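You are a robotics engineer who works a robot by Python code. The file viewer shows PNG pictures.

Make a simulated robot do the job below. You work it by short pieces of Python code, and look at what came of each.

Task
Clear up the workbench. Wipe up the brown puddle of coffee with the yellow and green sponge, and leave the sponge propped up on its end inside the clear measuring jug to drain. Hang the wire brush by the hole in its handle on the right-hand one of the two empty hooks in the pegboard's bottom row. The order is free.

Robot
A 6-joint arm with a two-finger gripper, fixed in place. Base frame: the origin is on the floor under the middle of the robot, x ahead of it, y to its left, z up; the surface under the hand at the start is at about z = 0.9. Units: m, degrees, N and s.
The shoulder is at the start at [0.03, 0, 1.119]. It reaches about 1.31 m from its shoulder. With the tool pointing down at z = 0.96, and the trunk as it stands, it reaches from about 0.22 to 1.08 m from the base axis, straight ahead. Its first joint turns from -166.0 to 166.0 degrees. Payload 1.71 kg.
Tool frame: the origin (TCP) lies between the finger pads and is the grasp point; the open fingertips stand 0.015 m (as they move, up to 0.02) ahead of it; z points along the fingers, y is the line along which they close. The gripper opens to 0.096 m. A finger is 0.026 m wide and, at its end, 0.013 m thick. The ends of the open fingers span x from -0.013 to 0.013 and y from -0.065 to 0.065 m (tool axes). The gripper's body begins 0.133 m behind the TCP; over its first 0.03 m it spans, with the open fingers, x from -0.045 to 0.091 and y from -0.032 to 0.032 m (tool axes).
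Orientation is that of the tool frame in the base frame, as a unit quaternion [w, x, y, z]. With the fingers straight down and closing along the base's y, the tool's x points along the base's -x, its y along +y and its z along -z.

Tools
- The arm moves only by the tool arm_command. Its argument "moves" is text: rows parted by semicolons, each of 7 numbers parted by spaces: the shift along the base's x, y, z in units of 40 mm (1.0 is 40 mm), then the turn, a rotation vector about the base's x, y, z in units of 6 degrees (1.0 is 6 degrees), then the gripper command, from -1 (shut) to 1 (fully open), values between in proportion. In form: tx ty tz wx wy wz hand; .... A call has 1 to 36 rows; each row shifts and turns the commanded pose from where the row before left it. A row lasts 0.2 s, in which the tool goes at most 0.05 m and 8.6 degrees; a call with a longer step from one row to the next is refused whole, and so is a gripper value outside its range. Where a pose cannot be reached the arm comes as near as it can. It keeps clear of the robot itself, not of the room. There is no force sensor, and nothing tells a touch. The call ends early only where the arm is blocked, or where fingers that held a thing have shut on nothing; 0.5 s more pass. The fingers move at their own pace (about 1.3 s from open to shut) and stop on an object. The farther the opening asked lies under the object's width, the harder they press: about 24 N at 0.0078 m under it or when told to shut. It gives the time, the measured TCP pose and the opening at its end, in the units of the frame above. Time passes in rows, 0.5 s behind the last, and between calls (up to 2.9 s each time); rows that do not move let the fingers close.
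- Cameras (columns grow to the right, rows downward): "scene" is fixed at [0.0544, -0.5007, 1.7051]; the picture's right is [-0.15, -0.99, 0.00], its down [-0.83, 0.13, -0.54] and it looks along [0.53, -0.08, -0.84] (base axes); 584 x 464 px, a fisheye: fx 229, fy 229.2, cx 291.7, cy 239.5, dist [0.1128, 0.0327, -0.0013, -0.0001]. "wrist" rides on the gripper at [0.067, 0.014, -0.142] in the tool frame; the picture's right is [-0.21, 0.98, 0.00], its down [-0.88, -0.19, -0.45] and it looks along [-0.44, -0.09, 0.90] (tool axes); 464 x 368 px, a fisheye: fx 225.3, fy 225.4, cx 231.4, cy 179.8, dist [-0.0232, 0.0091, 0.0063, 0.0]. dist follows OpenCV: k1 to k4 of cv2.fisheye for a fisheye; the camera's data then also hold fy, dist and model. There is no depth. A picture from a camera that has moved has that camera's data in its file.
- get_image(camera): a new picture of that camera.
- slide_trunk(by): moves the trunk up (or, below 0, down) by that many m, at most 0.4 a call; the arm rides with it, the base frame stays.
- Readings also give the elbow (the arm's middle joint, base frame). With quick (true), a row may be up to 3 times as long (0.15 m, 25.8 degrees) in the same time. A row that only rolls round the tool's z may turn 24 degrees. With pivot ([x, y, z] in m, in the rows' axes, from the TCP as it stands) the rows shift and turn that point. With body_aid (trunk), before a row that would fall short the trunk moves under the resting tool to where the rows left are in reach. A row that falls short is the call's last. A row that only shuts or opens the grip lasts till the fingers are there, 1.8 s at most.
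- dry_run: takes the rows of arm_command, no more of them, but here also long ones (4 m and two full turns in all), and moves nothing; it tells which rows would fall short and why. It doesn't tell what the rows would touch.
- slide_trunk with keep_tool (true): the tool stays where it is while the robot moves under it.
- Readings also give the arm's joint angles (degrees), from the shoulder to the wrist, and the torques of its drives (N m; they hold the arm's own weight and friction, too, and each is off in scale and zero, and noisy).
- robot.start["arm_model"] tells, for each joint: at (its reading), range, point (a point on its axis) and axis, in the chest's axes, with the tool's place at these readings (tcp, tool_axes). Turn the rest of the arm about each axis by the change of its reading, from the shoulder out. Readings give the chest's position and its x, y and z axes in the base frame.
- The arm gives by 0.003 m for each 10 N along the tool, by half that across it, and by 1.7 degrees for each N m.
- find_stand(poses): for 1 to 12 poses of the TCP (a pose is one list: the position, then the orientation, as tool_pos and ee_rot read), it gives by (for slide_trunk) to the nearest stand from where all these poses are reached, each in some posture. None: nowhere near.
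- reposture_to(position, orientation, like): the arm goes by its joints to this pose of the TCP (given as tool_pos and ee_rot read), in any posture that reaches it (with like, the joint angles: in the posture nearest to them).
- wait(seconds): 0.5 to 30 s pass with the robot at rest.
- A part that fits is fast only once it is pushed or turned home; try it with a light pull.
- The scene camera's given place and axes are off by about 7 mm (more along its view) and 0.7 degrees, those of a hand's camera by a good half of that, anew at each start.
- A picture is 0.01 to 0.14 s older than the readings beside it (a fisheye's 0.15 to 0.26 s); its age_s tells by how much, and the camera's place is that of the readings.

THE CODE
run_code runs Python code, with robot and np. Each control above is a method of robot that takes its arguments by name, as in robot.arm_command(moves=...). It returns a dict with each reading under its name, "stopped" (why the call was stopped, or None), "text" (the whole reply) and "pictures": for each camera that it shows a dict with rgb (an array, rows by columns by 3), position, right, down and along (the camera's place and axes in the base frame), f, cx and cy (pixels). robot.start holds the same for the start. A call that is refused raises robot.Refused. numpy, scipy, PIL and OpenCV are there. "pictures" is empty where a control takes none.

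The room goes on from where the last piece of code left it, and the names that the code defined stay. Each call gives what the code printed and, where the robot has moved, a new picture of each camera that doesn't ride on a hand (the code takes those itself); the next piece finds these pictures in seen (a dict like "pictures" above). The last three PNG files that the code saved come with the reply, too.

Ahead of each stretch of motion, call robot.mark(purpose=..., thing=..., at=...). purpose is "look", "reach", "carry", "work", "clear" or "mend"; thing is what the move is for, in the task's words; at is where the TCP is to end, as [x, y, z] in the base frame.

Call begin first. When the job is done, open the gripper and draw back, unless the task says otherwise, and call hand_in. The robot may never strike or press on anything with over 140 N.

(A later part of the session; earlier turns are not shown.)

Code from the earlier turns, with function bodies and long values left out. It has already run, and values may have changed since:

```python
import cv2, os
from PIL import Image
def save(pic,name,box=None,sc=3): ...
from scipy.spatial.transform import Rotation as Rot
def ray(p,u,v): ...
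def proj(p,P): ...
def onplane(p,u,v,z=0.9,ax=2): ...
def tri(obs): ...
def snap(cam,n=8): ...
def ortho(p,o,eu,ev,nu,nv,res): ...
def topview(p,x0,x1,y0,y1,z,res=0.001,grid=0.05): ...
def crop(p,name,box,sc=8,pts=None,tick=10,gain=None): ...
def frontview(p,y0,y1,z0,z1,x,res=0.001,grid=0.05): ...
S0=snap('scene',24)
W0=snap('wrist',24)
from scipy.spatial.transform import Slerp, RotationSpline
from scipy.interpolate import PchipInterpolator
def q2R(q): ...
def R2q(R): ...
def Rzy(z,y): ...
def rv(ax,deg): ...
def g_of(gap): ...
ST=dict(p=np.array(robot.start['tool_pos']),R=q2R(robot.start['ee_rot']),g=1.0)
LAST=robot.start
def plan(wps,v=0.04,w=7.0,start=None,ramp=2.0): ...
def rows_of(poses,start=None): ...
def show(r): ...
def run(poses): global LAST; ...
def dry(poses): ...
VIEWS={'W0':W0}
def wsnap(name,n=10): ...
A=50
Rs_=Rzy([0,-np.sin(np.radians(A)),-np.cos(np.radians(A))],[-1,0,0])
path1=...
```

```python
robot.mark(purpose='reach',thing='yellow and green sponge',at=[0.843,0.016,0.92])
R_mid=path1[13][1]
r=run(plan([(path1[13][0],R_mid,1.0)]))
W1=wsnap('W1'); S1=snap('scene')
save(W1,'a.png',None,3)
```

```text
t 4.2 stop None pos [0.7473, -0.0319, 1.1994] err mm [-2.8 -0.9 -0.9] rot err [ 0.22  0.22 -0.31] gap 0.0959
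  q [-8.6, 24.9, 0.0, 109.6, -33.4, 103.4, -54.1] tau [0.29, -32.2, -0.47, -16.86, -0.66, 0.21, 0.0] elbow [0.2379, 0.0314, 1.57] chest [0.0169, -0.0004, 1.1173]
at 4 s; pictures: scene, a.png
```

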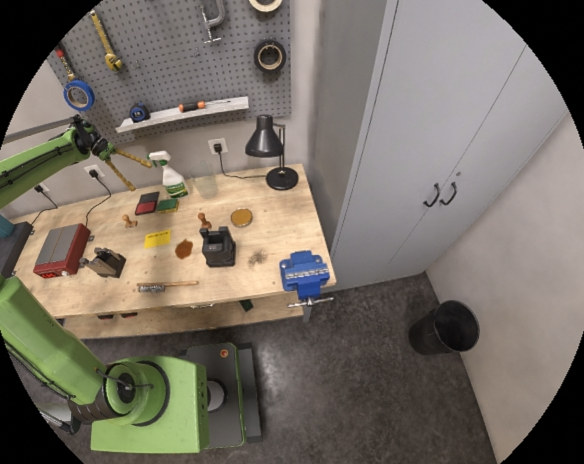

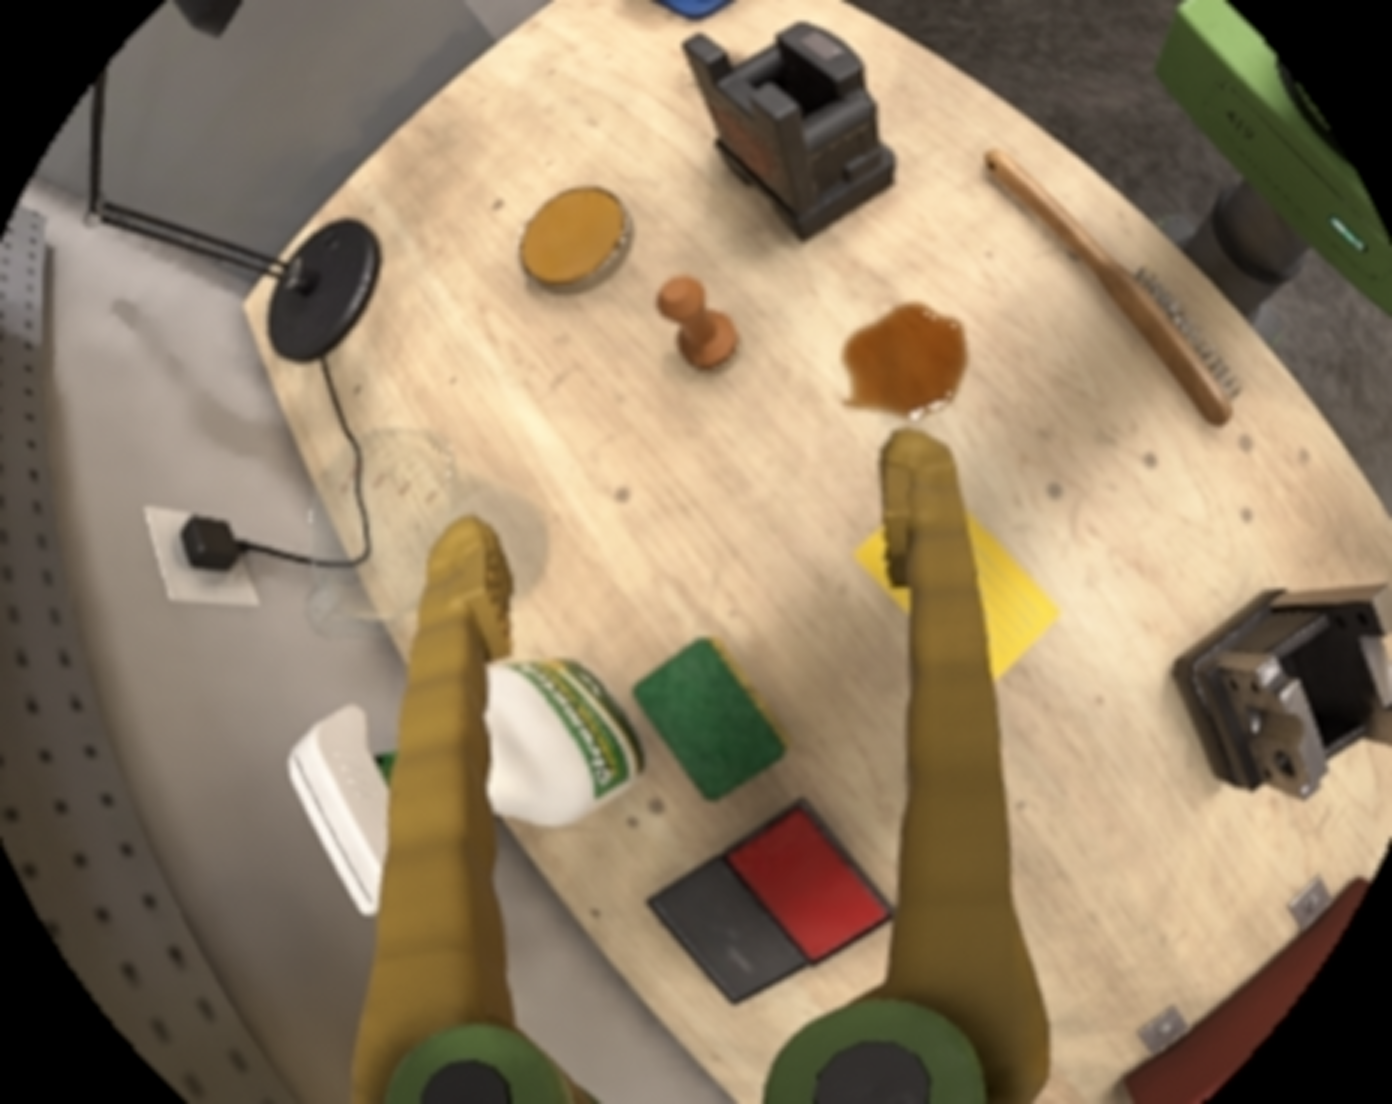

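```python
def circ(c,r,z,n=48):
    t=np.linspace(0,2*np.pi,n,endpoint=False); return np.stack([c[0]+r*np.cos(t),c[1]+r*np.sin(t),np.full(n,z)],1)
JC=[0.912,-0.213]
pts=np.vstack([circ(JC,0.042,0.9,24),circ(JC,0.052,1.03,24)])
a=crop(W1,None,(90,130,200,225),6,gain=2.5); b=crop(W1,None,(90,130,200,225),6,pts=pts,gain=2.5)
Image.fromarray(np.hstack([a,b])).save('a.png')
a=crop(S0,None,(175,150,230,205),11,pts=pts,gain=2.5); b=crop(W0,None,(225,175,280,230),11,pts=pts,gain=2.5)
Image.fromarray(np.hstack([a,b])).save('b.png')
a=crop(W1,None,(195,200,275,280),8); b=crop(W1,None,(315,40,355,80),16)
Image.fromarray(np.hstack([a,b])).save('c.png')
print(W1['position'], W1['tp']+W1['tR'].apply([0.067,0.014,-0.142]))
```

```text
[0.7269 0.0091 1.3525] [0.72699428 0.00914566 1.35023743]
at 4 s; pictures: a.png, b.png, c.png
```

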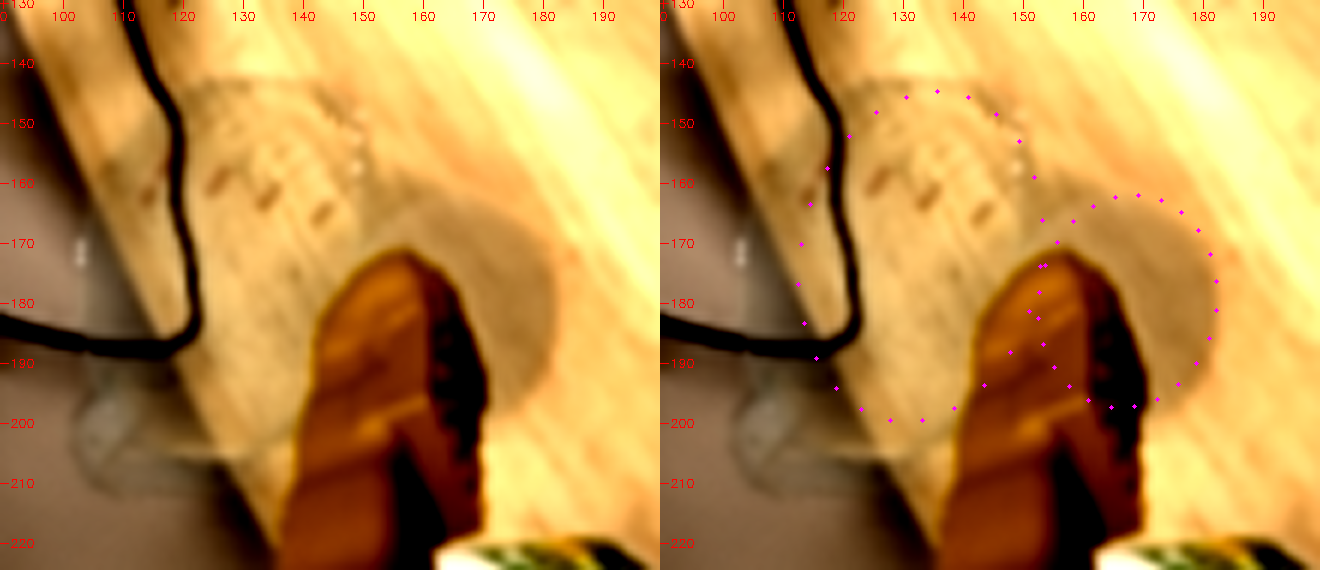

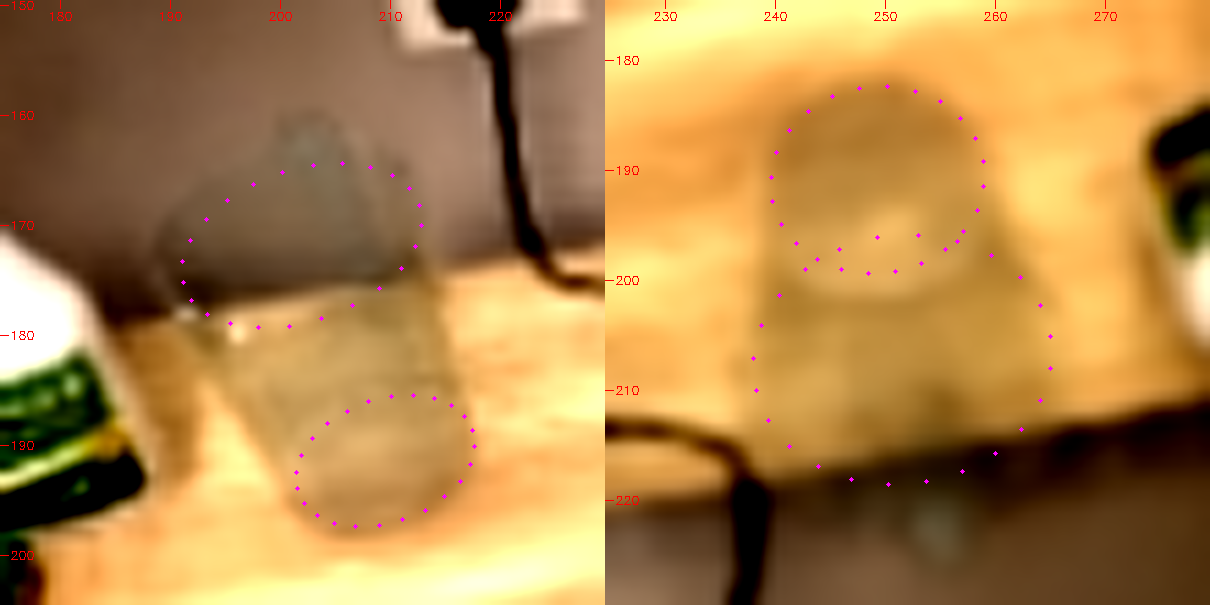

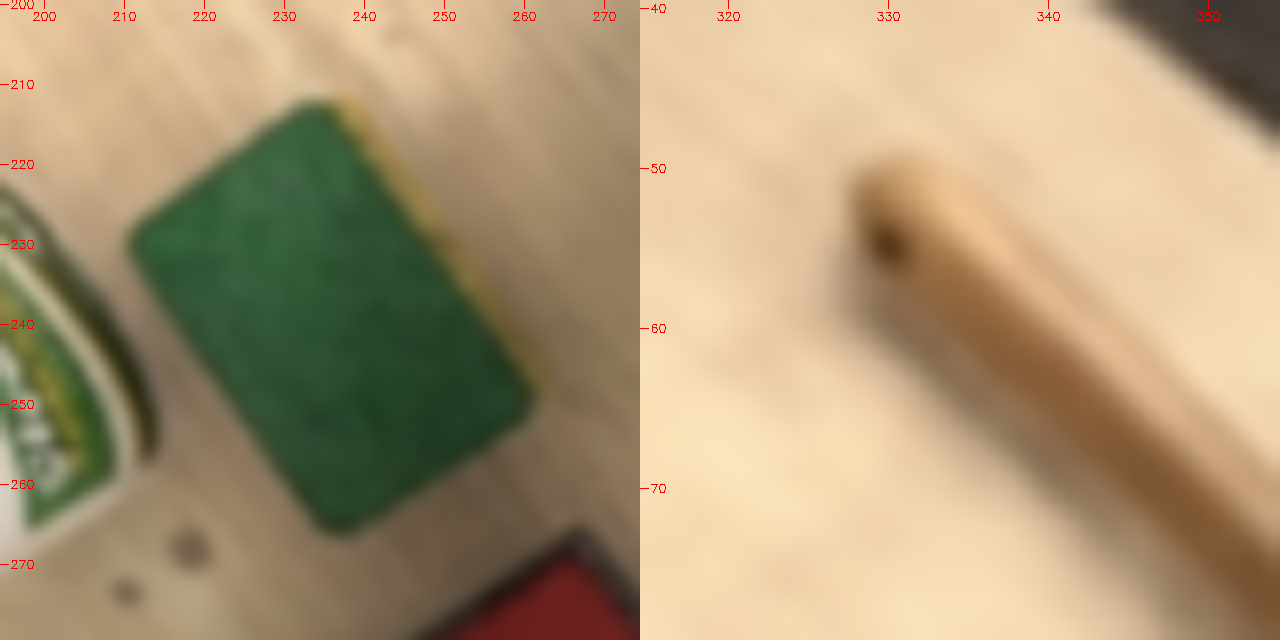

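```python
from scipy.optimize import least_squares
def camR(p): return Rot.from_matrix(np.stack([p['right'],p['down'],p['along']],1))
M_R=W0['tR'].inv()*camR(W0); M_p=W0['tR'].inv().apply(np.array(W0['position'])-W0['tp']); print(M_p,M_R.as_matrix().T)
def settool(p):
    p['tR']=camR(p)*M_R.inv(); p['tp']=np.array(p['position'])-p['tR'].apply(M_p)
def wsnap(name,n=10):
    ps=[robot.get_image(camera='wrist')['pictures']['wrist'] for _ in range(n+1)][1:]
    p=dict(ps[-1]); p['rgb']=np.mean([q['rgb'] for q in ps],0)
    settool(p); p['gap']=LAST['finger_gap']; VIEWS[name]=p
    print(name,'tcp',np.round(p['tp'],4),'err',np.round((p['tp']-ST['p'])*1e3,1),np.round(np.degrees((p['tR']*ST['R'].inv()).as_rotvec()),2),'spread',np.ptp([q['position'] for q in ps],axis=0))
    return p
W1=wsnap('W1')
rim={'W1':[(121,143),(130,142.3),(140,143.3),(148,149),(151.5,158),(108,157),(103.5,170),(104,188),(118,204),(128,205.5),(137,203)],
     'W0':[(236.8,208),(266,207),(241,217)],'S0':[(188.7,172),(191.5,178),(196,180),(194,165.7),(211.5,165),(212.7,171)]}
base={'W1':[(182,180),(178,169),(169,162.5),(180,192),(173,199)],'W0':[(250,181.5),(243,184),(257,185.5),(249,201)],'S0':[(207,198.3),(213,197),(217,192),(202.5,196.5)]}
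VIEWS['S0']=S0
def res(x):
    out=[]
    for D,r,z in((rim,x[2],x[3]),(base,x[4],0.902)):
        for k,L in D.items():
            uv=proj(VIEWS[k],circ(x[:2],r,z,720))
            for q in L: out.append(np.min(np.linalg.norm(uv-q,axis=1)))
    return out
f=least_squares(res,[0.912,-0.213,0.056,1.04,0.044],x_scale=0.001,diff_step=1e-3); print(np.round(f.x,4),np.round(f.fun,1))
Image.fromarray(np.hstack([topview(W1,0.76,1.0,-0.12,0.14,0.93,0.0004,0.02),topview(W1,0.76,1.0,-0.12,0.14,0.90,0.0004,0.02)])).save('a.png')
print('bottle nozzle',tri([(S0,148.5,155),(W1,122,301)]))
print(tri([(S0,200,208.7),(W0,254,167.6),(W1,207,164.5)]))
print(tri([(S0,159.5,200.2),(W1,236.5,268)]),tri([(S0,157.2,210),(W1,262.5,250.5)]),tri([(S0,174.7,207.3),(W1,235,210.3),(W0,283.5,167)]))
crop(S1,'b.png',(50,105,200,220),8)
```

```text
[ 0.06807195  0.01395274 -0.14172805] [[-2.10696462e-01  9.77551375e-01 -5.57719575e-04]
 [-8.76578089e-01 -1.89185659e-01 -4.42515131e-01]
 [-4.32686787e-01 -9.27474877e-02  8.96760864e-01]]
W1 tcp [ 0.7477 -0.031   1.2012] err [-2.4  0.1  1. ] [ 0.21  0.29 -0.03] spread [0. 0. 0.]
[ 0.916  -0.2117  0.0609  1.0425  0.0461] [0.7 1.7 0.5 1.1 0.7 1.3 1.7 1.9 0.4 0.7 0.4 0.3 2.1 2.  0.6 0.9 1.9 1.4
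 1.9 0.4 0.6 1.4 0.7 0.7 0.5 1.  0.7 0.6 0.1 1.1 1.2 0.1 0.4]
bottle nozzle (array([ 0.92683303, -0.01017385,  1.16855174]), [array([ 0.13, -2.32]), array([ 8.14, -2.02])])
(array([ 0.81095329, -0.17346282,  0.89435398]), [array([ 0.6 , -0.57]), array([0.36, 0.07]), array([ 1.59, -0.23])])
(array([0.8909673 , 0.04392137, 0.91453939]), [array([ 0.45, -0.44]), array([1.57, 0.24])]) (array([0.82680245, 0.04524713, 0.91204408]), [array([ 0.34, -0.26]), array([1.04, 0.21])]) (array([ 0.81978368, -0.05325258,  0.91961891]), [array([ 0.61, -0.43]), array([ 0.4 , -0.24]), array([ 0.62, -0.39])])
at 4 s; pictures: a.png, b.png
```

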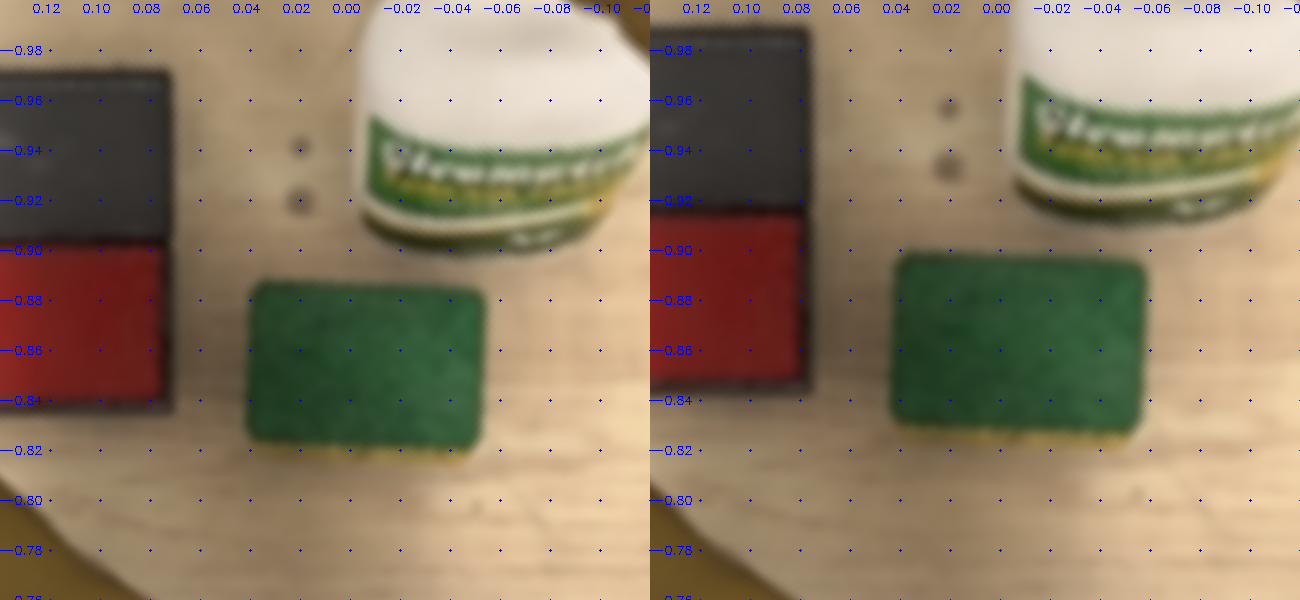

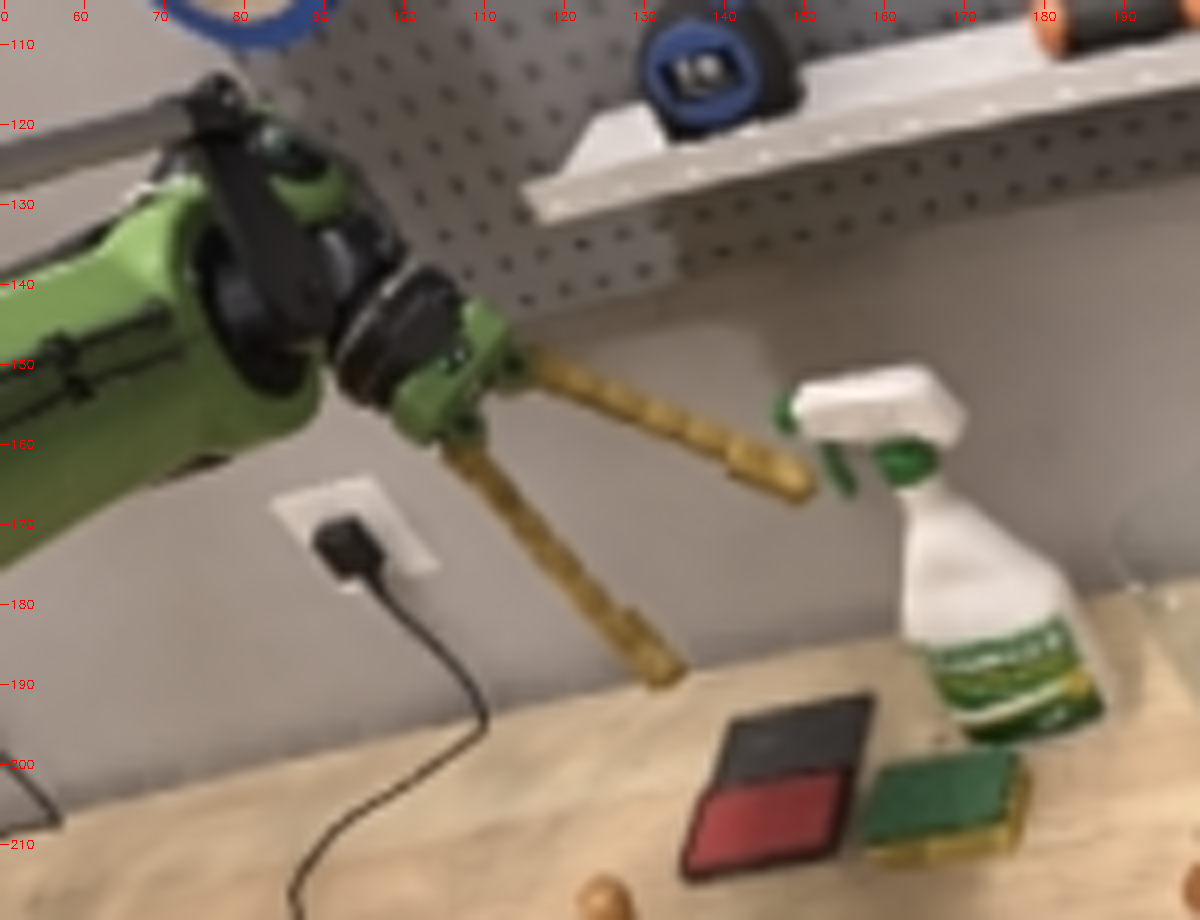

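```python
Rs_=rv([0,0,1],-2)*Rzy([0,-np.sin(np.radians(A)),-np.cos(np.radians(A))],[-1,0,0])
r=run(plan([([0.850,0.052,0.985],Rs_,g_of(0.088))]))
W2=wsnap('W2'); S2=snap('scene'); VIEWS['S2']=S2; VIEWS['S1']=S1
save(W2,'a.png',None,3)
crop(S2,'b.png',(70,140,220,250),8)
```

```text
t 6.1 stop None pos [0.8457, 0.0528, 0.9845] err mm [-4.3  0.8 -0.5] rot err [-0.12  0.17 -0.13] gap 0.0881
  q [-17.0, 49.3, 0.0, 127.9, -48.5, 104.0, -76.9] tau [0.76, -42.78, -0.5, -14.49, -1.01, 0.22, -0.07] elbow [0.3905, 0.1108, 1.4417] chest [0.0181, 0.0008, 1.1186]
W2 tcp [0.846  0.0541 0.9856] err [-4.   2.1  0.6] [0.04 0.32 0.06] spread [0. 0. 0.]
at 6 s; pictures: scene, a.png, b.png
```

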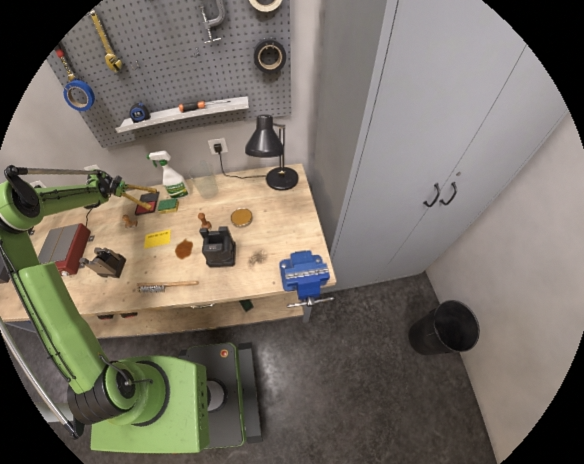

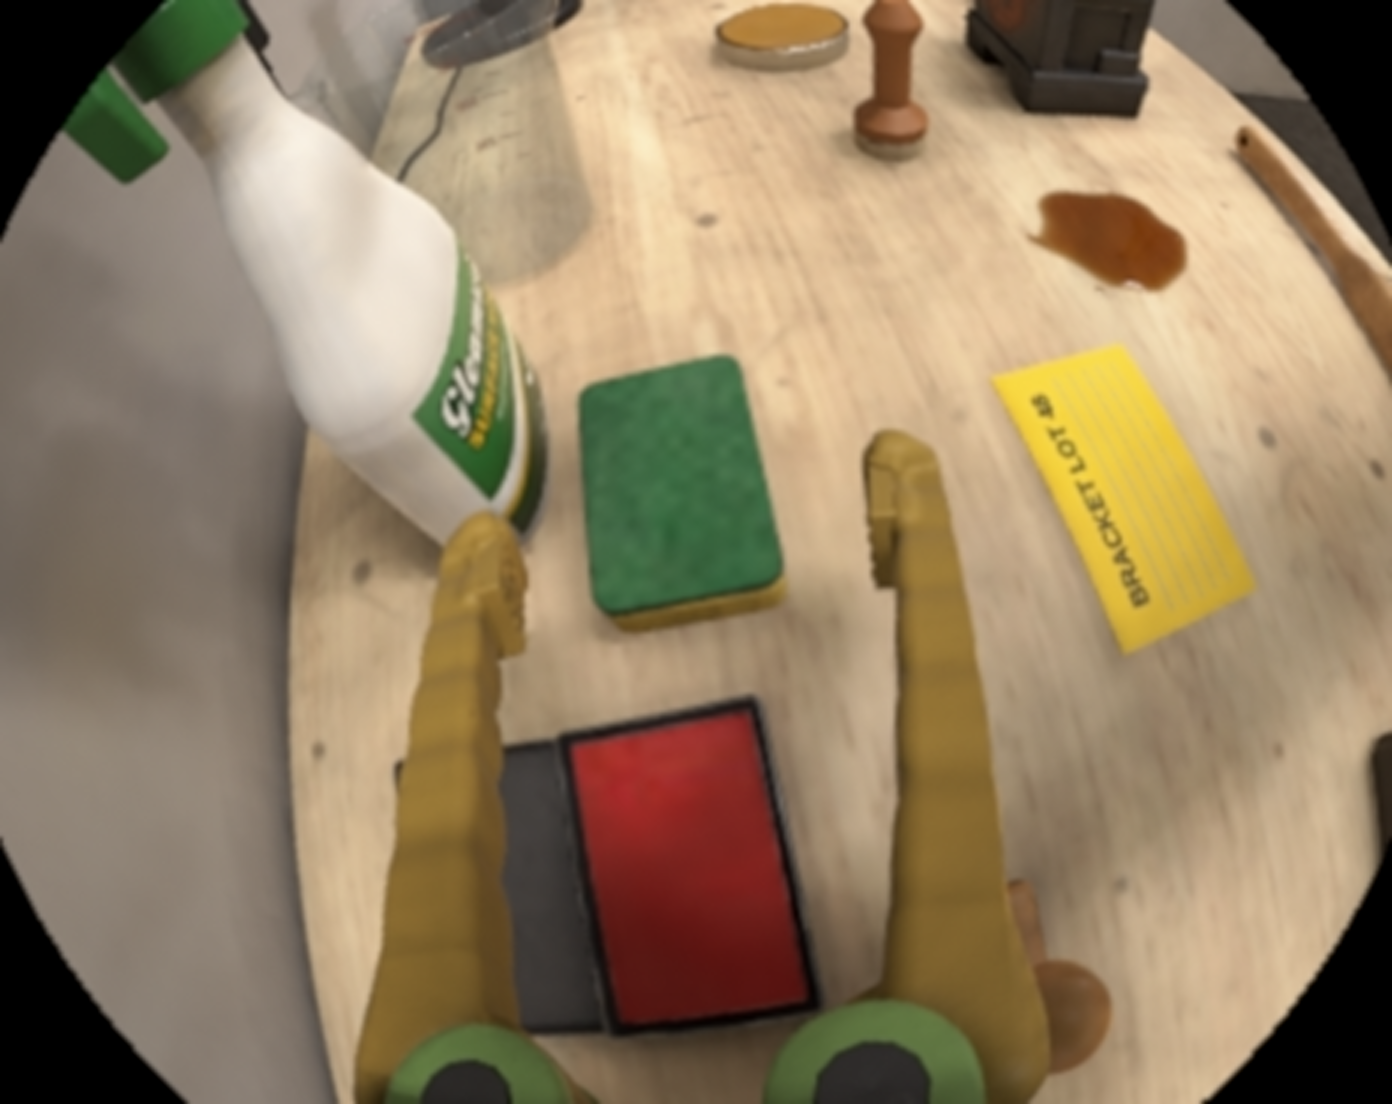

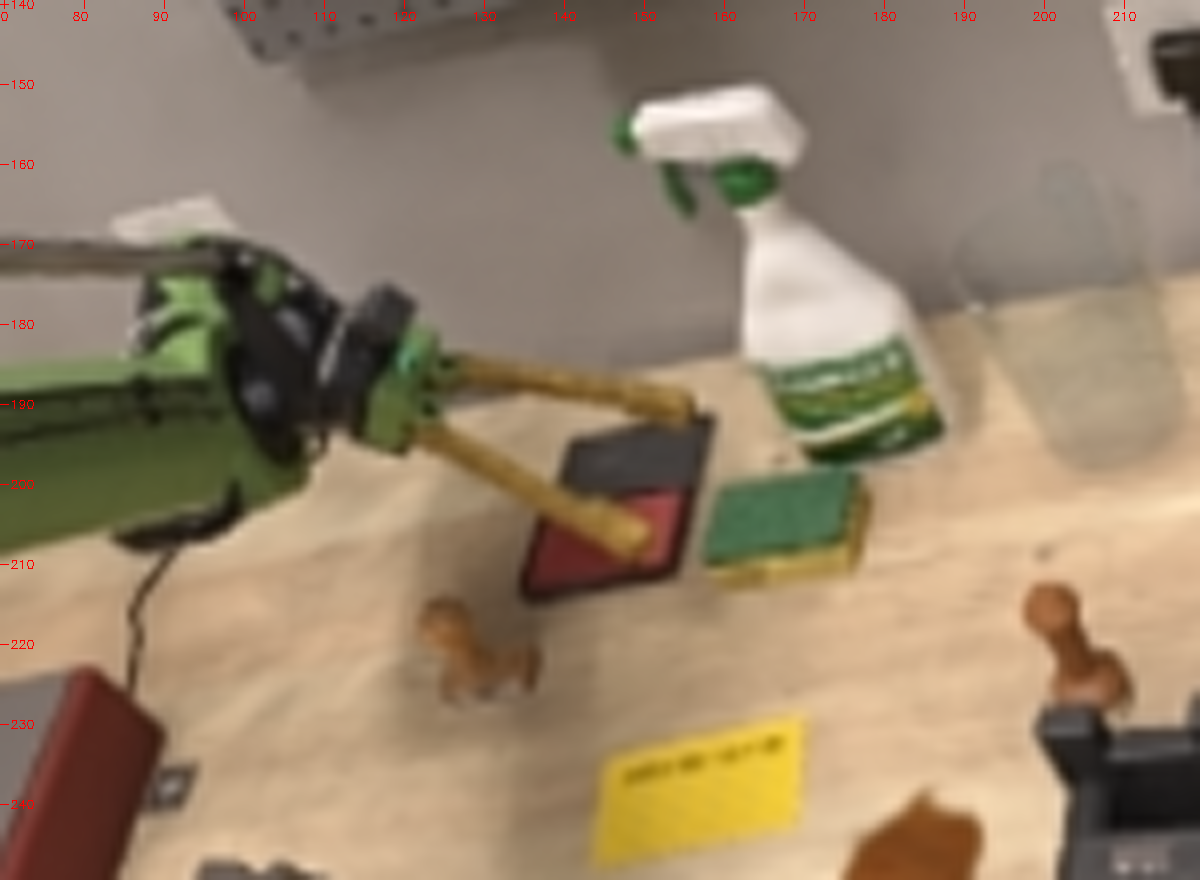

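```python
CAL=dict(w=np.zeros(6),s=np.zeros(6),v={})
def cal(name,C=None):
    C=C or CAL; p=VIEWS[name]; q=dict(p); R=camR(p); t=np.array(p['position'],float)
    e=C['s'] if name[0]=='S' else C['w']
    t=t+R.apply(e[:3]); R=R*Rot.from_rotvec(e[3:])
    if name in C['v']:
        e=C['v'][name]; dR=Rot.from_rotvec(e[3:]); t=p['tp']+dR.apply(t-p['tp'])+e[:3]; R=dR*R
        q['tp']=p['tp']+e[:3]; q['tR']=dR*p['tR']
    m=R.as_matrix(); q.update(position=t,right=m[:,0],down=m[:,1],along=m[:,2]); return q
def patch(p,P,eu,ev,h,res):
    n=int(h/res); U,V=np.meshgrid(np.arange(-n,n+1)*res,np.arange(-n,n+1)*res)
    X=np.array(P)+U[...,None]*np.array(eu)+V[...,None]*np.array(ev); uv=proj(p,X).astype(np.float32)
    H,Wd=p['rgb'].shape[:2]
    ok=uv[...,0].min()>1 and uv[...,1].min()>1 and uv[...,0].max()<Wd-2 and uv[...,1].max()<H-2
    return cv2.remap(np.asarray(p['rgb'],np.float32),uv[...,0],uv[...,1],cv2.INTER_CUBIC),ok
def blob(p,u,v,r=3,sg=1.2):
    g=np.log(np.asarray(p['rgb'],np.float32).mean(2)+5)
    d=cv2.GaussianBlur(g,(0,0),sg*2.5)-cv2.GaussianBlur(g,(0,0),sg)
    u0,v0=int(round(u)),int(round(v))
    if u0<r+2 or v0<r+2 or u0>d.shape[1]-r-3 or v0>d.shape[0]-r-3: return None
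    w=d[v0-r:v0+r+1,u0-r:u0+r+1]; j,i=np.unravel_index(w.argmax(),w.shape)
    if i in(0,2*r) or j in(0,2*r): return None
    i+=u0-r; j+=v0-r
    gx=(d[j,i+1]-d[j,i-1])/2; gy=(d[j+1,i]-d[j-1,i])/2
    Hm=np.array([[d[j,i+1]+d[j,i-1]-2*d[j,i],(d[j+1,i+1]+d[j-1,i-1]-d[j+1,i-1]-d[j-1,i+1])/4],[0,d[j+1,i]+d[j-1,i]-2*d[j,i]]]); Hm[1,0]=Hm[0,1]
    o=-np.linalg.solve(Hm,[gx,gy]); ev=np.linalg.eigvalsh(-Hm)
    if np.abs(o).max()>1 or ev[0]/ev[1]<0.25: return None
    return i+o[0],j+o[1],d[j,i]
KN=[(0.809,-0.174),(0.737,-0.483),(0.576,0.022),(0.503,0.053),(0.466,0.133),(0.428,0.098),(0.39,0.14),(0.384,-0.481),(0.933,0.02),(0.957,0.02)]
OBS={}
def addknots(names):
    for i,k in enumerate(KN):
        for n in names:
            p=cal(n); uv=proj(p,[*k,ZT]); dist=np.linalg.norm(np.array([*k,ZT])-p['position'])
            b=blob(p,*uv,r=4,sg=max(1.0,0.0028*225/dist))
            if b and 0.015<b[2]<0.2:
                c=p['rgb'][int(b[1]),int(b[0])]
                if c[2]/c[0]>0.55: OBS.setdefault('k%d'%i,{})[n]=b[:2]; print(i,n,np.round(b,2),np.round(np.array(b[:2])-uv,1))
ZT=0.9
addknots(['S0','W0','W1','W2'])
ims=[topview(cal(n),0.52,0.74,-0.18,0.12,0.9,0.0005,0.02) for n in ['S0','W0','W1','W2']]
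Image.fromarray(np.vstack([np.hstack(ims[:2]),np.hstack(ims[2:])])).save('a.png')
crop(W2,'b.png',(130,105,330,235),6)
```

```text
0 S0 [2.0012e+02 2.0828e+02 5.0000e-02] [-0.2  0.6]
0 W0 [2.5387e+02 1.6785e+02 7.0000e-02] [-0.4  0. ]
0 W1 [2.0691e+02 1.6454e+02 1.4000e-01] [-1.3  1.5]
1 S0 [2.6481e+02 2.1032e+02 8.0000e-02] [-0.4 -0.3]
1 W0 [1.7730e+02 1.6674e+02 8.0000e-02] [-0.5  0.1]
1 W1 [1.6555e+02 6.7710e+01 1.2000e-01] [-1.7  0.5]
2 S0 [1.5461e+02 2.5653e+02 9.0000e-02] [0.6 1.6]
2 W0 [2.9337e+02 1.0358e+02 7.0000e-02] [-0.1 -0.2]
2 W1 [3.5109e+02 1.6314e+02 1.4000e-01] [0.2 1.5]
3 S0 [1.4550e+02 2.7218e+02 9.0000e-02] [0.7 1.3]
3 W0 [2.9847e+02 8.4500e+01 7.0000e-02] [0.2 0.2]
3 W1 [3.8295e+02 1.5296e+02 1.6000e-01] [0.5 1.8]
4 S0 [1.2773e+02 2.8231e+02 8.0000e-02] [0.9 1.5]
4 W0 [3.1636e+02 7.2960e+01 7.0000e-02] [0.2 0.2]
4 W1 [4.1505e+02 1.7123e+02 1.3000e-01] [0.9 2.1]
5 S0 [1.3332e+02 2.9007e+02 9.0000e-02] [0.9 1.5]
5 W0 [3.0625e+02 6.4140e+01 8.0000e-02] [0.1 0.1]
5 W1 [4.1478e+02 1.4731e+02 1.2000e-01] [0.7 1.3]
6 S0 [1.2311e+02 2.9977e+02 7.0000e-02] [1.1 1.5]
6 W0 [3.1491e+02 5.3970e+01 5.0000e-02] [0.3 0.3]
6 W1 [4.3411e+02 1.5161e+02 9.0000e-02] [1.  1.3]
7 S0 [2.7333e+02 2.8250e+02 1.0000e-01] [ 0.1 -0.2]
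7 W0 [1.540e+02 8.347e+01 6.000e-02] [ 0.  -0.6]
8 W1 [2.1842e+02 2.6828e+02 1.7000e-01] [0.3 0.3]
9 W1 [2.1032e+02 2.7376e+02 1.1000e-01] [0.2 0.2]
at 6 s; pictures: a.png, b.png
```

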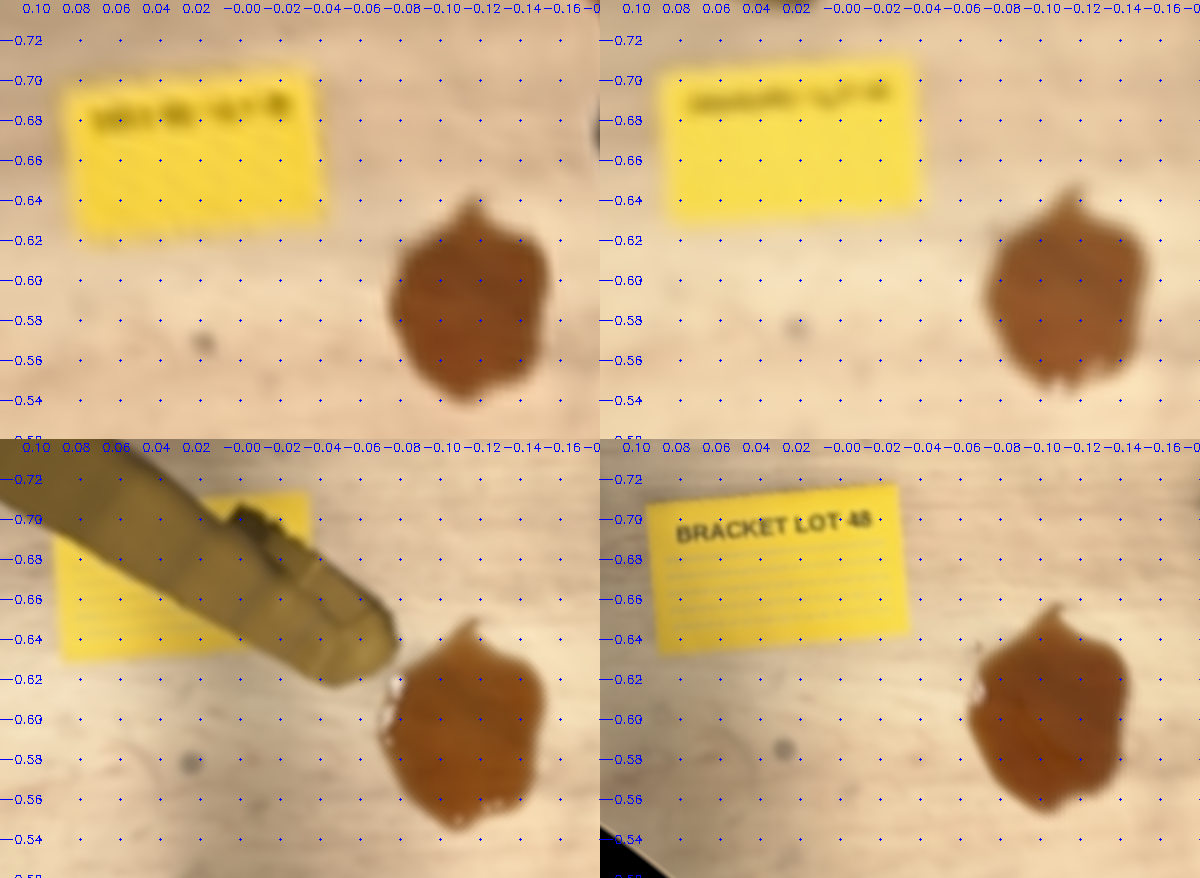

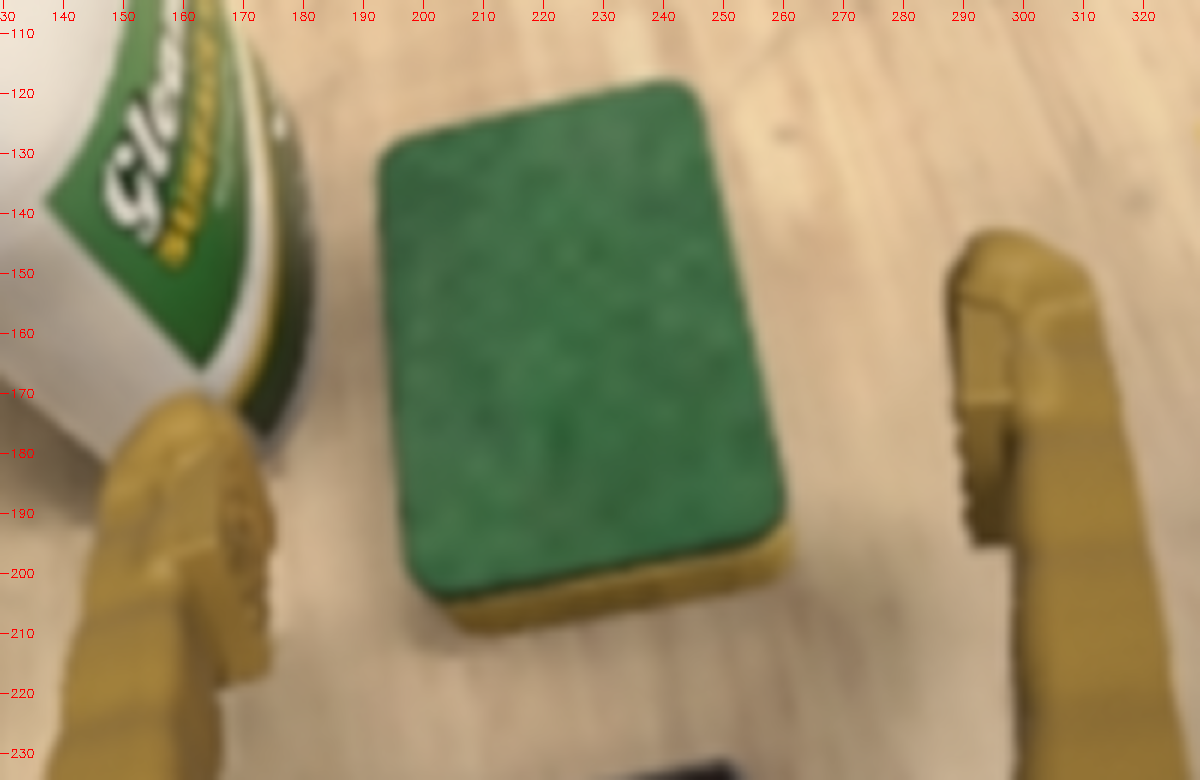

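```python
for k,(u,v),sg in [('k0',(706/3,219/3),2),('k2',(1267/3,437/3),2),('k3',(1377/3,468/3),1.7),('k8',(362/3,571/3),2.5)]:
    b=blob(W2,u,v,4,sg); print(k,b)
    if b: OBS[k]['W2']=b[:2]
def edgepts(p,chan,P0,P1,nrm,n=15,h=0.008,t0=0.15,t1=0.85):
    out=[]; s=np.linspace(-h,h,81)
    for t in np.linspace(t0,t1,n):
        X=P0+(P1-P0)*t+s[:,None]*nrm; uv=proj(p,X).astype(np.float32)
        val=cv2.remap(chan.astype(np.float32),uv[None,:,0],uv[None,:,1],cv2.INTER_CUBIC)[0]
        lo,hi=val[:8].mean(),val[-8:].mean(); f=(val-lo)/(hi-lo+1e-9); i=np.argmax(f>0.5)
        if i>0: out.append(X[i-1]+(X[i]-X[i-1])*(0.5-f[i-1])/(f[i]-f[i-1]))
    return np.array(out)
def quad(p,chan,C,h=0.008):
    C=np.array(C,float)
    for it in range(3):
        L=[]
        for i in range(4):
            a,b=C[i],C[(i+1)%4]; d=(b-a)/np.linalg.norm(b-a); E=edgepts(p,chan,a,b,np.array([d[1],-d[0],0]),h=h)
            m=E.mean(0); nn=np.linalg.svd((E-m)[:,:2])[2][1]; L.append((nn,nn@m[:2]))
        C=np.array([[*np.linalg.solve([L[i-1][0],L[i][0]],[L[i-1][1],L[i][1]]),C[0][2]] for i in range(4)])
    return C
card=np.array([[0.705,0.091,0.9],[0.712,-0.036,0.9],[0.636,-0.041,0.9],[0.629,0.086,0.9]])
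for n,off in [('S0',(-.007,-.002,0)),('W0',(0,0,0)),('W2',(.005,.006,0))]:
    p=cal(n); ch=p['rgb'][...,2]-p['rgb'][...,0]; C=quad(p,ch,card+off,0.008); print(n,np.round(C,4).tolist())
    for i in range(4): OBS.setdefault('kc%d'%i,{})[n]=tuple(proj(p,C[i]))
# pegboard lattice
PB=np.array([1.02,-0.315,1.492,0.0254,0.0])
def hole(i,j,PBx=None):
    b=PB if PBx is None else PBx; i=np.asarray(i,float); j=np.asarray(j,float)
    return np.stack([b[0]-np.sin(b[4])*i*b[3],b[1]+np.cos(b[4])*i*b[3],b[2]+j*b[3]],-1)
HOL={}
def growholes(n,seeds,irange=(-12,21),jrange=(-6,7),thr=0.06,r=2,sg=1.0):
    p=cal(n); found={}
    for ij,uv in seeds.items():
        b=blob(p,*uv,r=r,sg=sg)
        if b: found[ij]=np.array(b[:2])
    ch=True; tried=set()
    while ch:
        ch=False
        for (i,j) in list(found):
            for a,c in((i+1,j),(i-1,j),(i,j+1),(i,j-1)):
                if (a,c) in found or (a,c) in tried or not(irange[0]<=a<=irange[1] and jrange[0]<=c<=jrange[1]): continue
                if a in(0,9) and c in(0,1): continue
                tried.add((a,c)); uv=proj(p,hole(a,c))+found[(i,j)]-proj(p,hole(i,j))
                b=blob(p,*uv,r=r,sg=sg)
                if b and b[2]>thr and np.linalg.norm(np.array(b[:2])-uv)<0.9*max(1,sg*.8):
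                    w=p['rgb'][max(int(b[1])-3,0):int(b[1])+4,max(int(b[0])-3,0):int(b[0])+4]
                    if np.abs(w[...,0]-w[...,2]).max()<28: found[(a,c)]=np.array(b[:2]); ch=True
    HOL[n]=found; print(n,len(found))
growholes('S2',{(0,-1):(200,61.6),(1,-1):(193.2,62.7)})
growholes('W0',{(0,-1):(230.2,331.7),(1,-1):(239.4,330.8)})
def BA(sv=(0.0007,0.0015)):
    global ZT,PB,PTS
    names=sorted({n for o in OBS.values() for n in o if n[0]=='W'}|{n for n in HOL if n[0]=='W'})
    keys=[k for k in OBS if len(OBS[k])>1]
    X0=np.array([tri([(cal(n),*uv) for n,uv in OBS[k].items()])[0] for k in keys])
    x0=np.r_[CAL['w'],CAL['s'],ZT,PB,np.concatenate([CAL['v'].get(n,np.zeros(6)) for n in names]),X0.ravel()]
    HH={n:(np.array(list(h.keys())),np.array(list(h.values()))) for n,h in HOL.items()}
    alln={n for o in OBS.values() for n in o}|set(HOL)
    def un(x):
        return dict(w=x[:6],s=x[6:12],v={n:x[18+6*i:24+6*i] for i,n in enumerate(names)}),x[12],x[13:18],x[18+6*len(names):].reshape(-1,3)
    def f(x,det=False):
        C,zt,pb,X=un(x); cams={n:cal(n,C) for n in alln}; o=[]; D={}
        for k,P in zip(keys,X):
            for n,uv in OBS[k].items():
                e=proj(cams[n],P)-uv; o+=list(e/0.25); D.setdefault(n,[]).append(e)
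            if k[0]=='k': o.append((P[2]-zt-(0.0005 if k[1]=='c' else 0))/0.0004)
        for n,(ij,uv) in HH.items():
            e=proj(cams[n],hole(ij[:,0],ij[:,1],pb))-uv; o+=list(e.ravel()/0.4); D['h'+n]=e
        o+=list(C['w'][:3]/0.003)+list(C['w'][3:]/0.005)+list(C['s'][:3]/0.006)+list(C['s'][3:]/0.009)
        for e in C['v'].values(): o+=list(e[:3]/sv[0])+list(e[3:]/sv[1])
        if det: return D
        return np.array(o)
    s=least_squares(f,x0,x_scale=0.001,loss='soft_l1',f_scale=2.5)
    C,ZT,PB,X=un(s.x); CAL.update(C); PTS=dict(zip(keys,X))
    sd=np.sqrt(np.diag(np.linalg.inv(s.jac.T@s.jac)))
    print('wrist',np.round(C['w'][:3]*1e3,1),np.round(np.degrees(C['w'][3:]),2),'sd',np.round(sd[:3]*1e3,1),np.round(np.degrees(sd[3:6]),2))
    print('scene',np.round(C['s'][:3]*1e3,1),np.round(np.degrees(C['s'][3:]),2))
    print('ZT',round(ZT,4),round(sd[12],4),'PB',np.round(PB,5),np.round(sd[13:18],5))
    for n in names: print(' ',n,np.round(C['v'][n][:3]*1e3,1),np.round(np.degrees(C['v'][n][3:]),2))
    print({n:round(float(np.sqrt(np.mean(np.square(e)))),2) for n,e in f(s.x,True).items()})
BA()
```

```text
k0 (np.float64(234.84773645453527), np.float64(73.08689620917929), np.float32(0.1197772))
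k2 (np.float64(422.1748813878807), np.float64(145.60260200147277), np.float32(0.12189245))
k3 None
k8 (np.float64(120.29119273534342), np.float64(190.09958165729645), np.float32(0.12080097))
S0 [[0.6966, 0.0894, 0.9], [0.7058, -0.0362, 0.9], [0.6302, -0.0433, 0.9], [0.6192, 0.0821, 0.9]]
W0 [[0.704, 0.0915, 0.9], [0.7117, -0.0367, 0.9], [0.6354, -0.0411, 0.9], [0.6274, 0.0851, 0.9]]
W2 [[0.7075, 0.0973, 0.9], [0.7183, -0.0282, 0.9], [0.6429, -0.035, 0.9], [0.6322, 0.0911, 0.9]]
S2 304
W0 103
wrist [2.9 1.9 1.9] [ 0.07  0.27 -0.12] sd [1.6 1.6 2.7] [0.12 0.11 0.19]
scene [ 0.7  5.3 -3.1] [ 0.14 -0.24  0.7 ]
ZT 0.8966 0.0027 PB [ 1.03196 -0.3127   1.48944  0.02557  0.00343] [2.65e-03 2.41e-03 2.66e-03 7.00e-05 3.84e-03]
  W0 [-0.2  0.1  0.1] [0.   0.05 0.11]
  W1 [ 0.9  0.5 -0. ] [ 0.12 -0.38  0.05]
  W2 [-0.6 -0.6 -0. ] [-0.18  0.06 -0.13]
{'S0': 0.18, 'W0': 0.17, 'W1': 7.01, 'W2': 0.54, 'hS2': 0.13, 'hW0': 0.15}
at 6 s; pictures: none, as the robot has not moved
```

```python
print(onplane(cal('W2'),*OBS['k8']['W2'],ZT),onplane(cal('W1'),*OBS['k8']['W1'],ZT),onplane(cal('W1'),*OBS['k9']['W1'],ZT))
OBS['k9']['W2']=OBS['k8'].pop('W2')
OBS['k10']={'W2':blob(W2,318/3,750/3,3,1.6)[:2],'W1':blob(W1,595/3,912/3,3,1.0)[:2]}
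OBS['k3']['W2']=blob(W2,1377/3-.5,468/3-.3,2,1.7)[:2]
BA()
sp=np.array([[0.888,0.040,0.927],[0.885,-0.055,0.927],[0.821,-0.053,0.927],[0.824,0.042,0.927]])
Cs={}
for n in ['W1','W2']:
    p=cal(n); ch=p['rgb'][...,0]-0.9*p['rgb'][...,1]; C=quad(p,ch,sp,0.007); Cs[n]=proj(p,C); print(n,np.round(C,4).tolist())
SP=np.array([tri([(cal(n),*Cs[n][i]) for n in Cs])[0] for i in range(4)]); print(np.round(SP,4))
Image.fromarray(np.hstack([topview(cal('W2'),0.76,1.0,-0.12,0.14,0.927,0.0004,0.02),topview(cal('W2'),0.76,1.0,-0.12,0.14,ZT,0.0004,0.02)])).save('a.png')
box=np.vstack([C,np.c_[C[:,:2],np.full(4,ZT)]])
crop(cal('S2'),'b.png',(145,190,190,222),20,pts=box)
```

```text
[ 0.99639294 -0.00463055  0.89660599] [0.9331652  0.02594826 0.89660599] [0.95725395 0.02585879 0.89660599]
wrist [2.  1.9 1.5] [ 0.15  0.26 -0.11] sd [1.6 1.5 2.7] [0.12 0.1  0.18]
scene [ 2.1  5.8 -4.1] [ 0.13 -0.24  0.7 ]
ZT 0.8964 0.0027 PB [ 1.03176 -0.31387  1.48956  0.0256   0.00343] [2.64e-03 2.36e-03 2.63e-03 8.00e-05 3.69e-03]
  W0 [-0.2 -0.1  0.3] [-0.02  0.01  0.12]
  W1 [ 0.7  0.4 -2.1] [ 0.05 -0.11  0.04]
  W2 [-0.3 -0.3  1.2] [-0.12  0.01 -0.14]
{'S0': 0.14, 'W0': 0.16, 'W1': 5.06, 'W2': 0.4, 'hS2': 0.13, 'hW0': 0.15}
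W1 [[0.886, 0.0429, 0.927], [0.8828, -0.0507, 0.927], [0.8183, -0.0484, 0.927], [0.8219, 0.0456, 0.927]]
W2 [[0.8855, 0.048, 0.927], [0.8823, -0.0457, 0.927], [0.8195, -0.0445, 0.927], [0.8225, 0.0496, 0.927]]
[[ 0.8891  0.0439  0.9166]
 [ 0.8846 -0.0516  0.9203]
 [ 0.8193 -0.0491  0.9216]
 [ 0.8228  0.0466  0.9199]]
at 6 s; pictures: a.png, b.png
```

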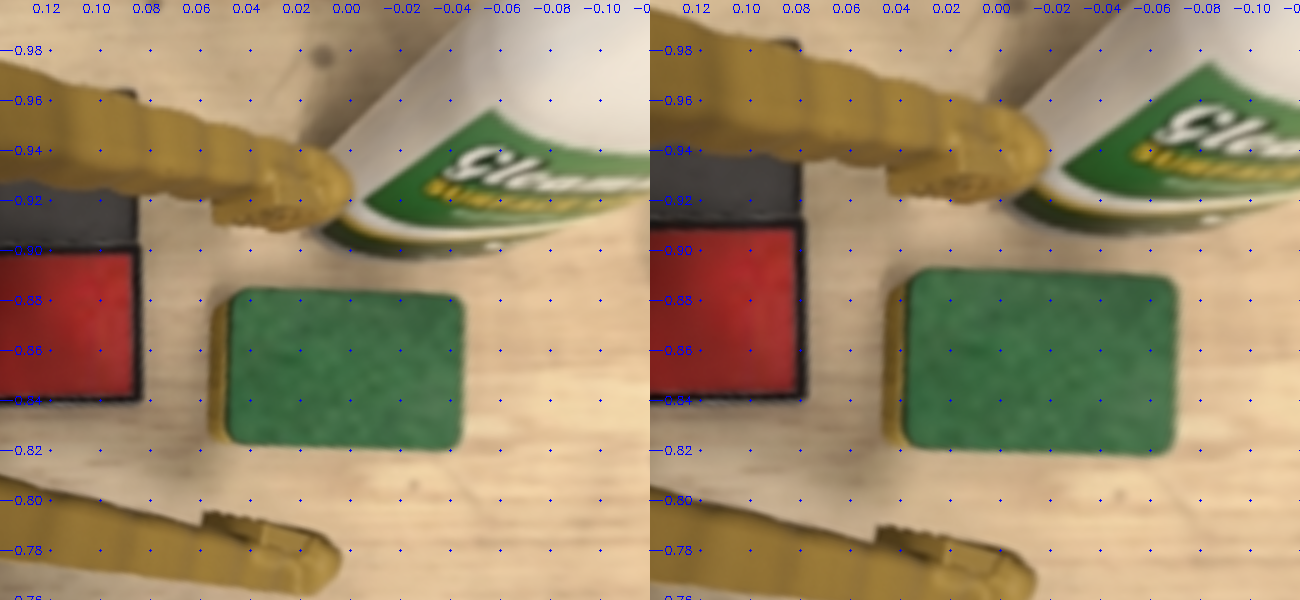

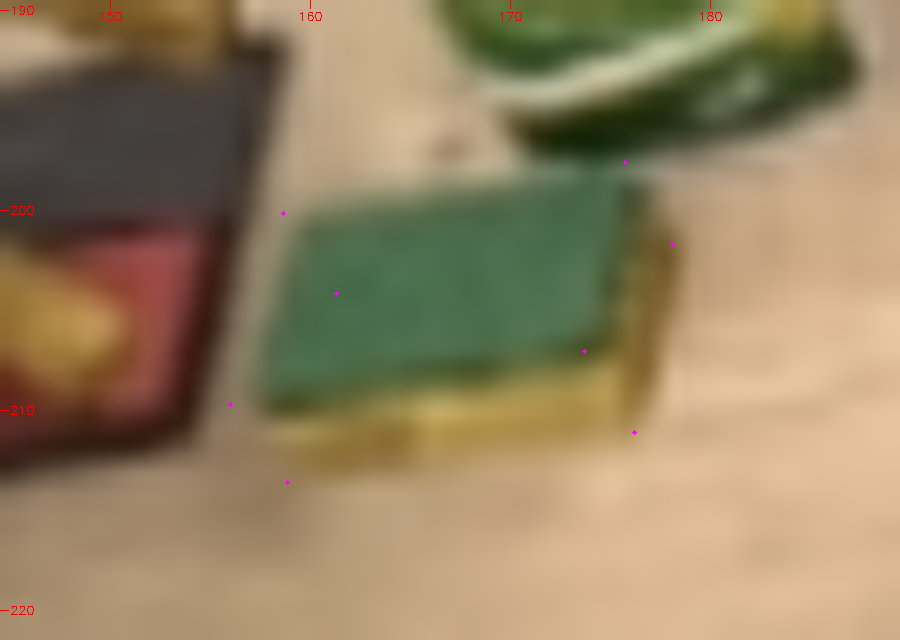

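```python
OBS['k9'].pop('W2')
print([onplane(cal(n),*uv,ZT) for n,uv in OBS['k10'].items()])
BA()
Cs={}
for n in ['W1','W2']:
    p=cal(n); ch=p['rgb'][...,0]-0.9*p['rgb'][...,1]; C=quad(p,ch,sp,0.007); Cs[n]=proj(p,C); print(n,np.round(C,4).tolist())
SP=np.array([tri([(cal(n),*Cs[n][i]) for n in Cs])[0] for i in range(4)]); print(np.round(SP,4))
p=cal('W2')
print('bottom edge',onplane(p,235,205.5,ZT),'top edge',[np.round(onplane(p,232,197.8,z),4) for z in (0.922,0.926,0.93)])
# fingers in tool frame
def intool(p,X): return p['tR'].inv().apply(np.asarray(X)-p['tp'])
def fromtool(p,X): return p['tR'].apply(np.asarray(X,float))+p['tp']
F=[[x,s*0.044,z] for s in(-1,1) for x,z in[(0,0),(0,0.015),(0.013,0),(-0.013,0),(0.013,-0.02),(-0.013,-0.02)]]
crop(p,'a.png',(130,125,330,235),6,pts=fromtool(p,F))
crop(cal('S2'),'b.png',(135,180,175,220),20,pts=fromtool(p,F))
```

```text
[array([1.0240075 , 0.07191615, 0.89640583]), array([1.02992223, 0.06784847, 0.89640583])]
wrist [2.  0.4 1.7] [0.11 0.14 0.07] sd [1.6 1.5 2.7] [0.11 0.1  0.18]
scene [ 2.3  8.4 -4.5] [ 0.15 -0.16  0.82]
ZT 0.8948 0.0028 PB [ 1.03076e+00 -3.16070e-01  1.48859e+00  2.56200e-02  8.20000e-04] [2.72e-03 2.39e-03 2.65e-03 8.00e-05 3.72e-03]
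  W0 [-0.2 -0.3  0.3] [-0.01  0.02  0.15]
  W1 [ 0.3  1.3 -3.4] [ 0.06 -0.04  0.12]
  W2 [ 0.  -0.8  1.7] [-0.09 -0.1  -0.4 ]
{'S0': 0.14, 'W0': 0.17, 'W1': 0.22, 'W2': 0.17, 'hS2': 0.13, 'hW0': 0.15}
W1 [[0.8851, 0.0421, 0.927], [0.8818, -0.0513, 0.927], [0.8174, -0.0489, 0.927], [0.8212, 0.0448, 0.927]]
W2 [[0.8864, 0.0454, 0.927], [0.8826, -0.0488, 0.927], [0.8195, -0.0469, 0.927], [0.8231, 0.0475, 0.927]]
[[ 0.8883  0.0426  0.9193]
 [ 0.8834 -0.0519  0.9231]
 [ 0.8188 -0.0496  0.9232]
 [ 0.8227  0.0453  0.9206]]
bottom edge [0.85309776 0.04299307 0.8947557 ] top edge [array([0.8522, 0.0434, 0.922 ]), array([0.8519, 0.0449, 0.926 ]), array([0.8515, 0.0463, 0.93  ])]
at 6 s; pictures: a.png, b.png
```

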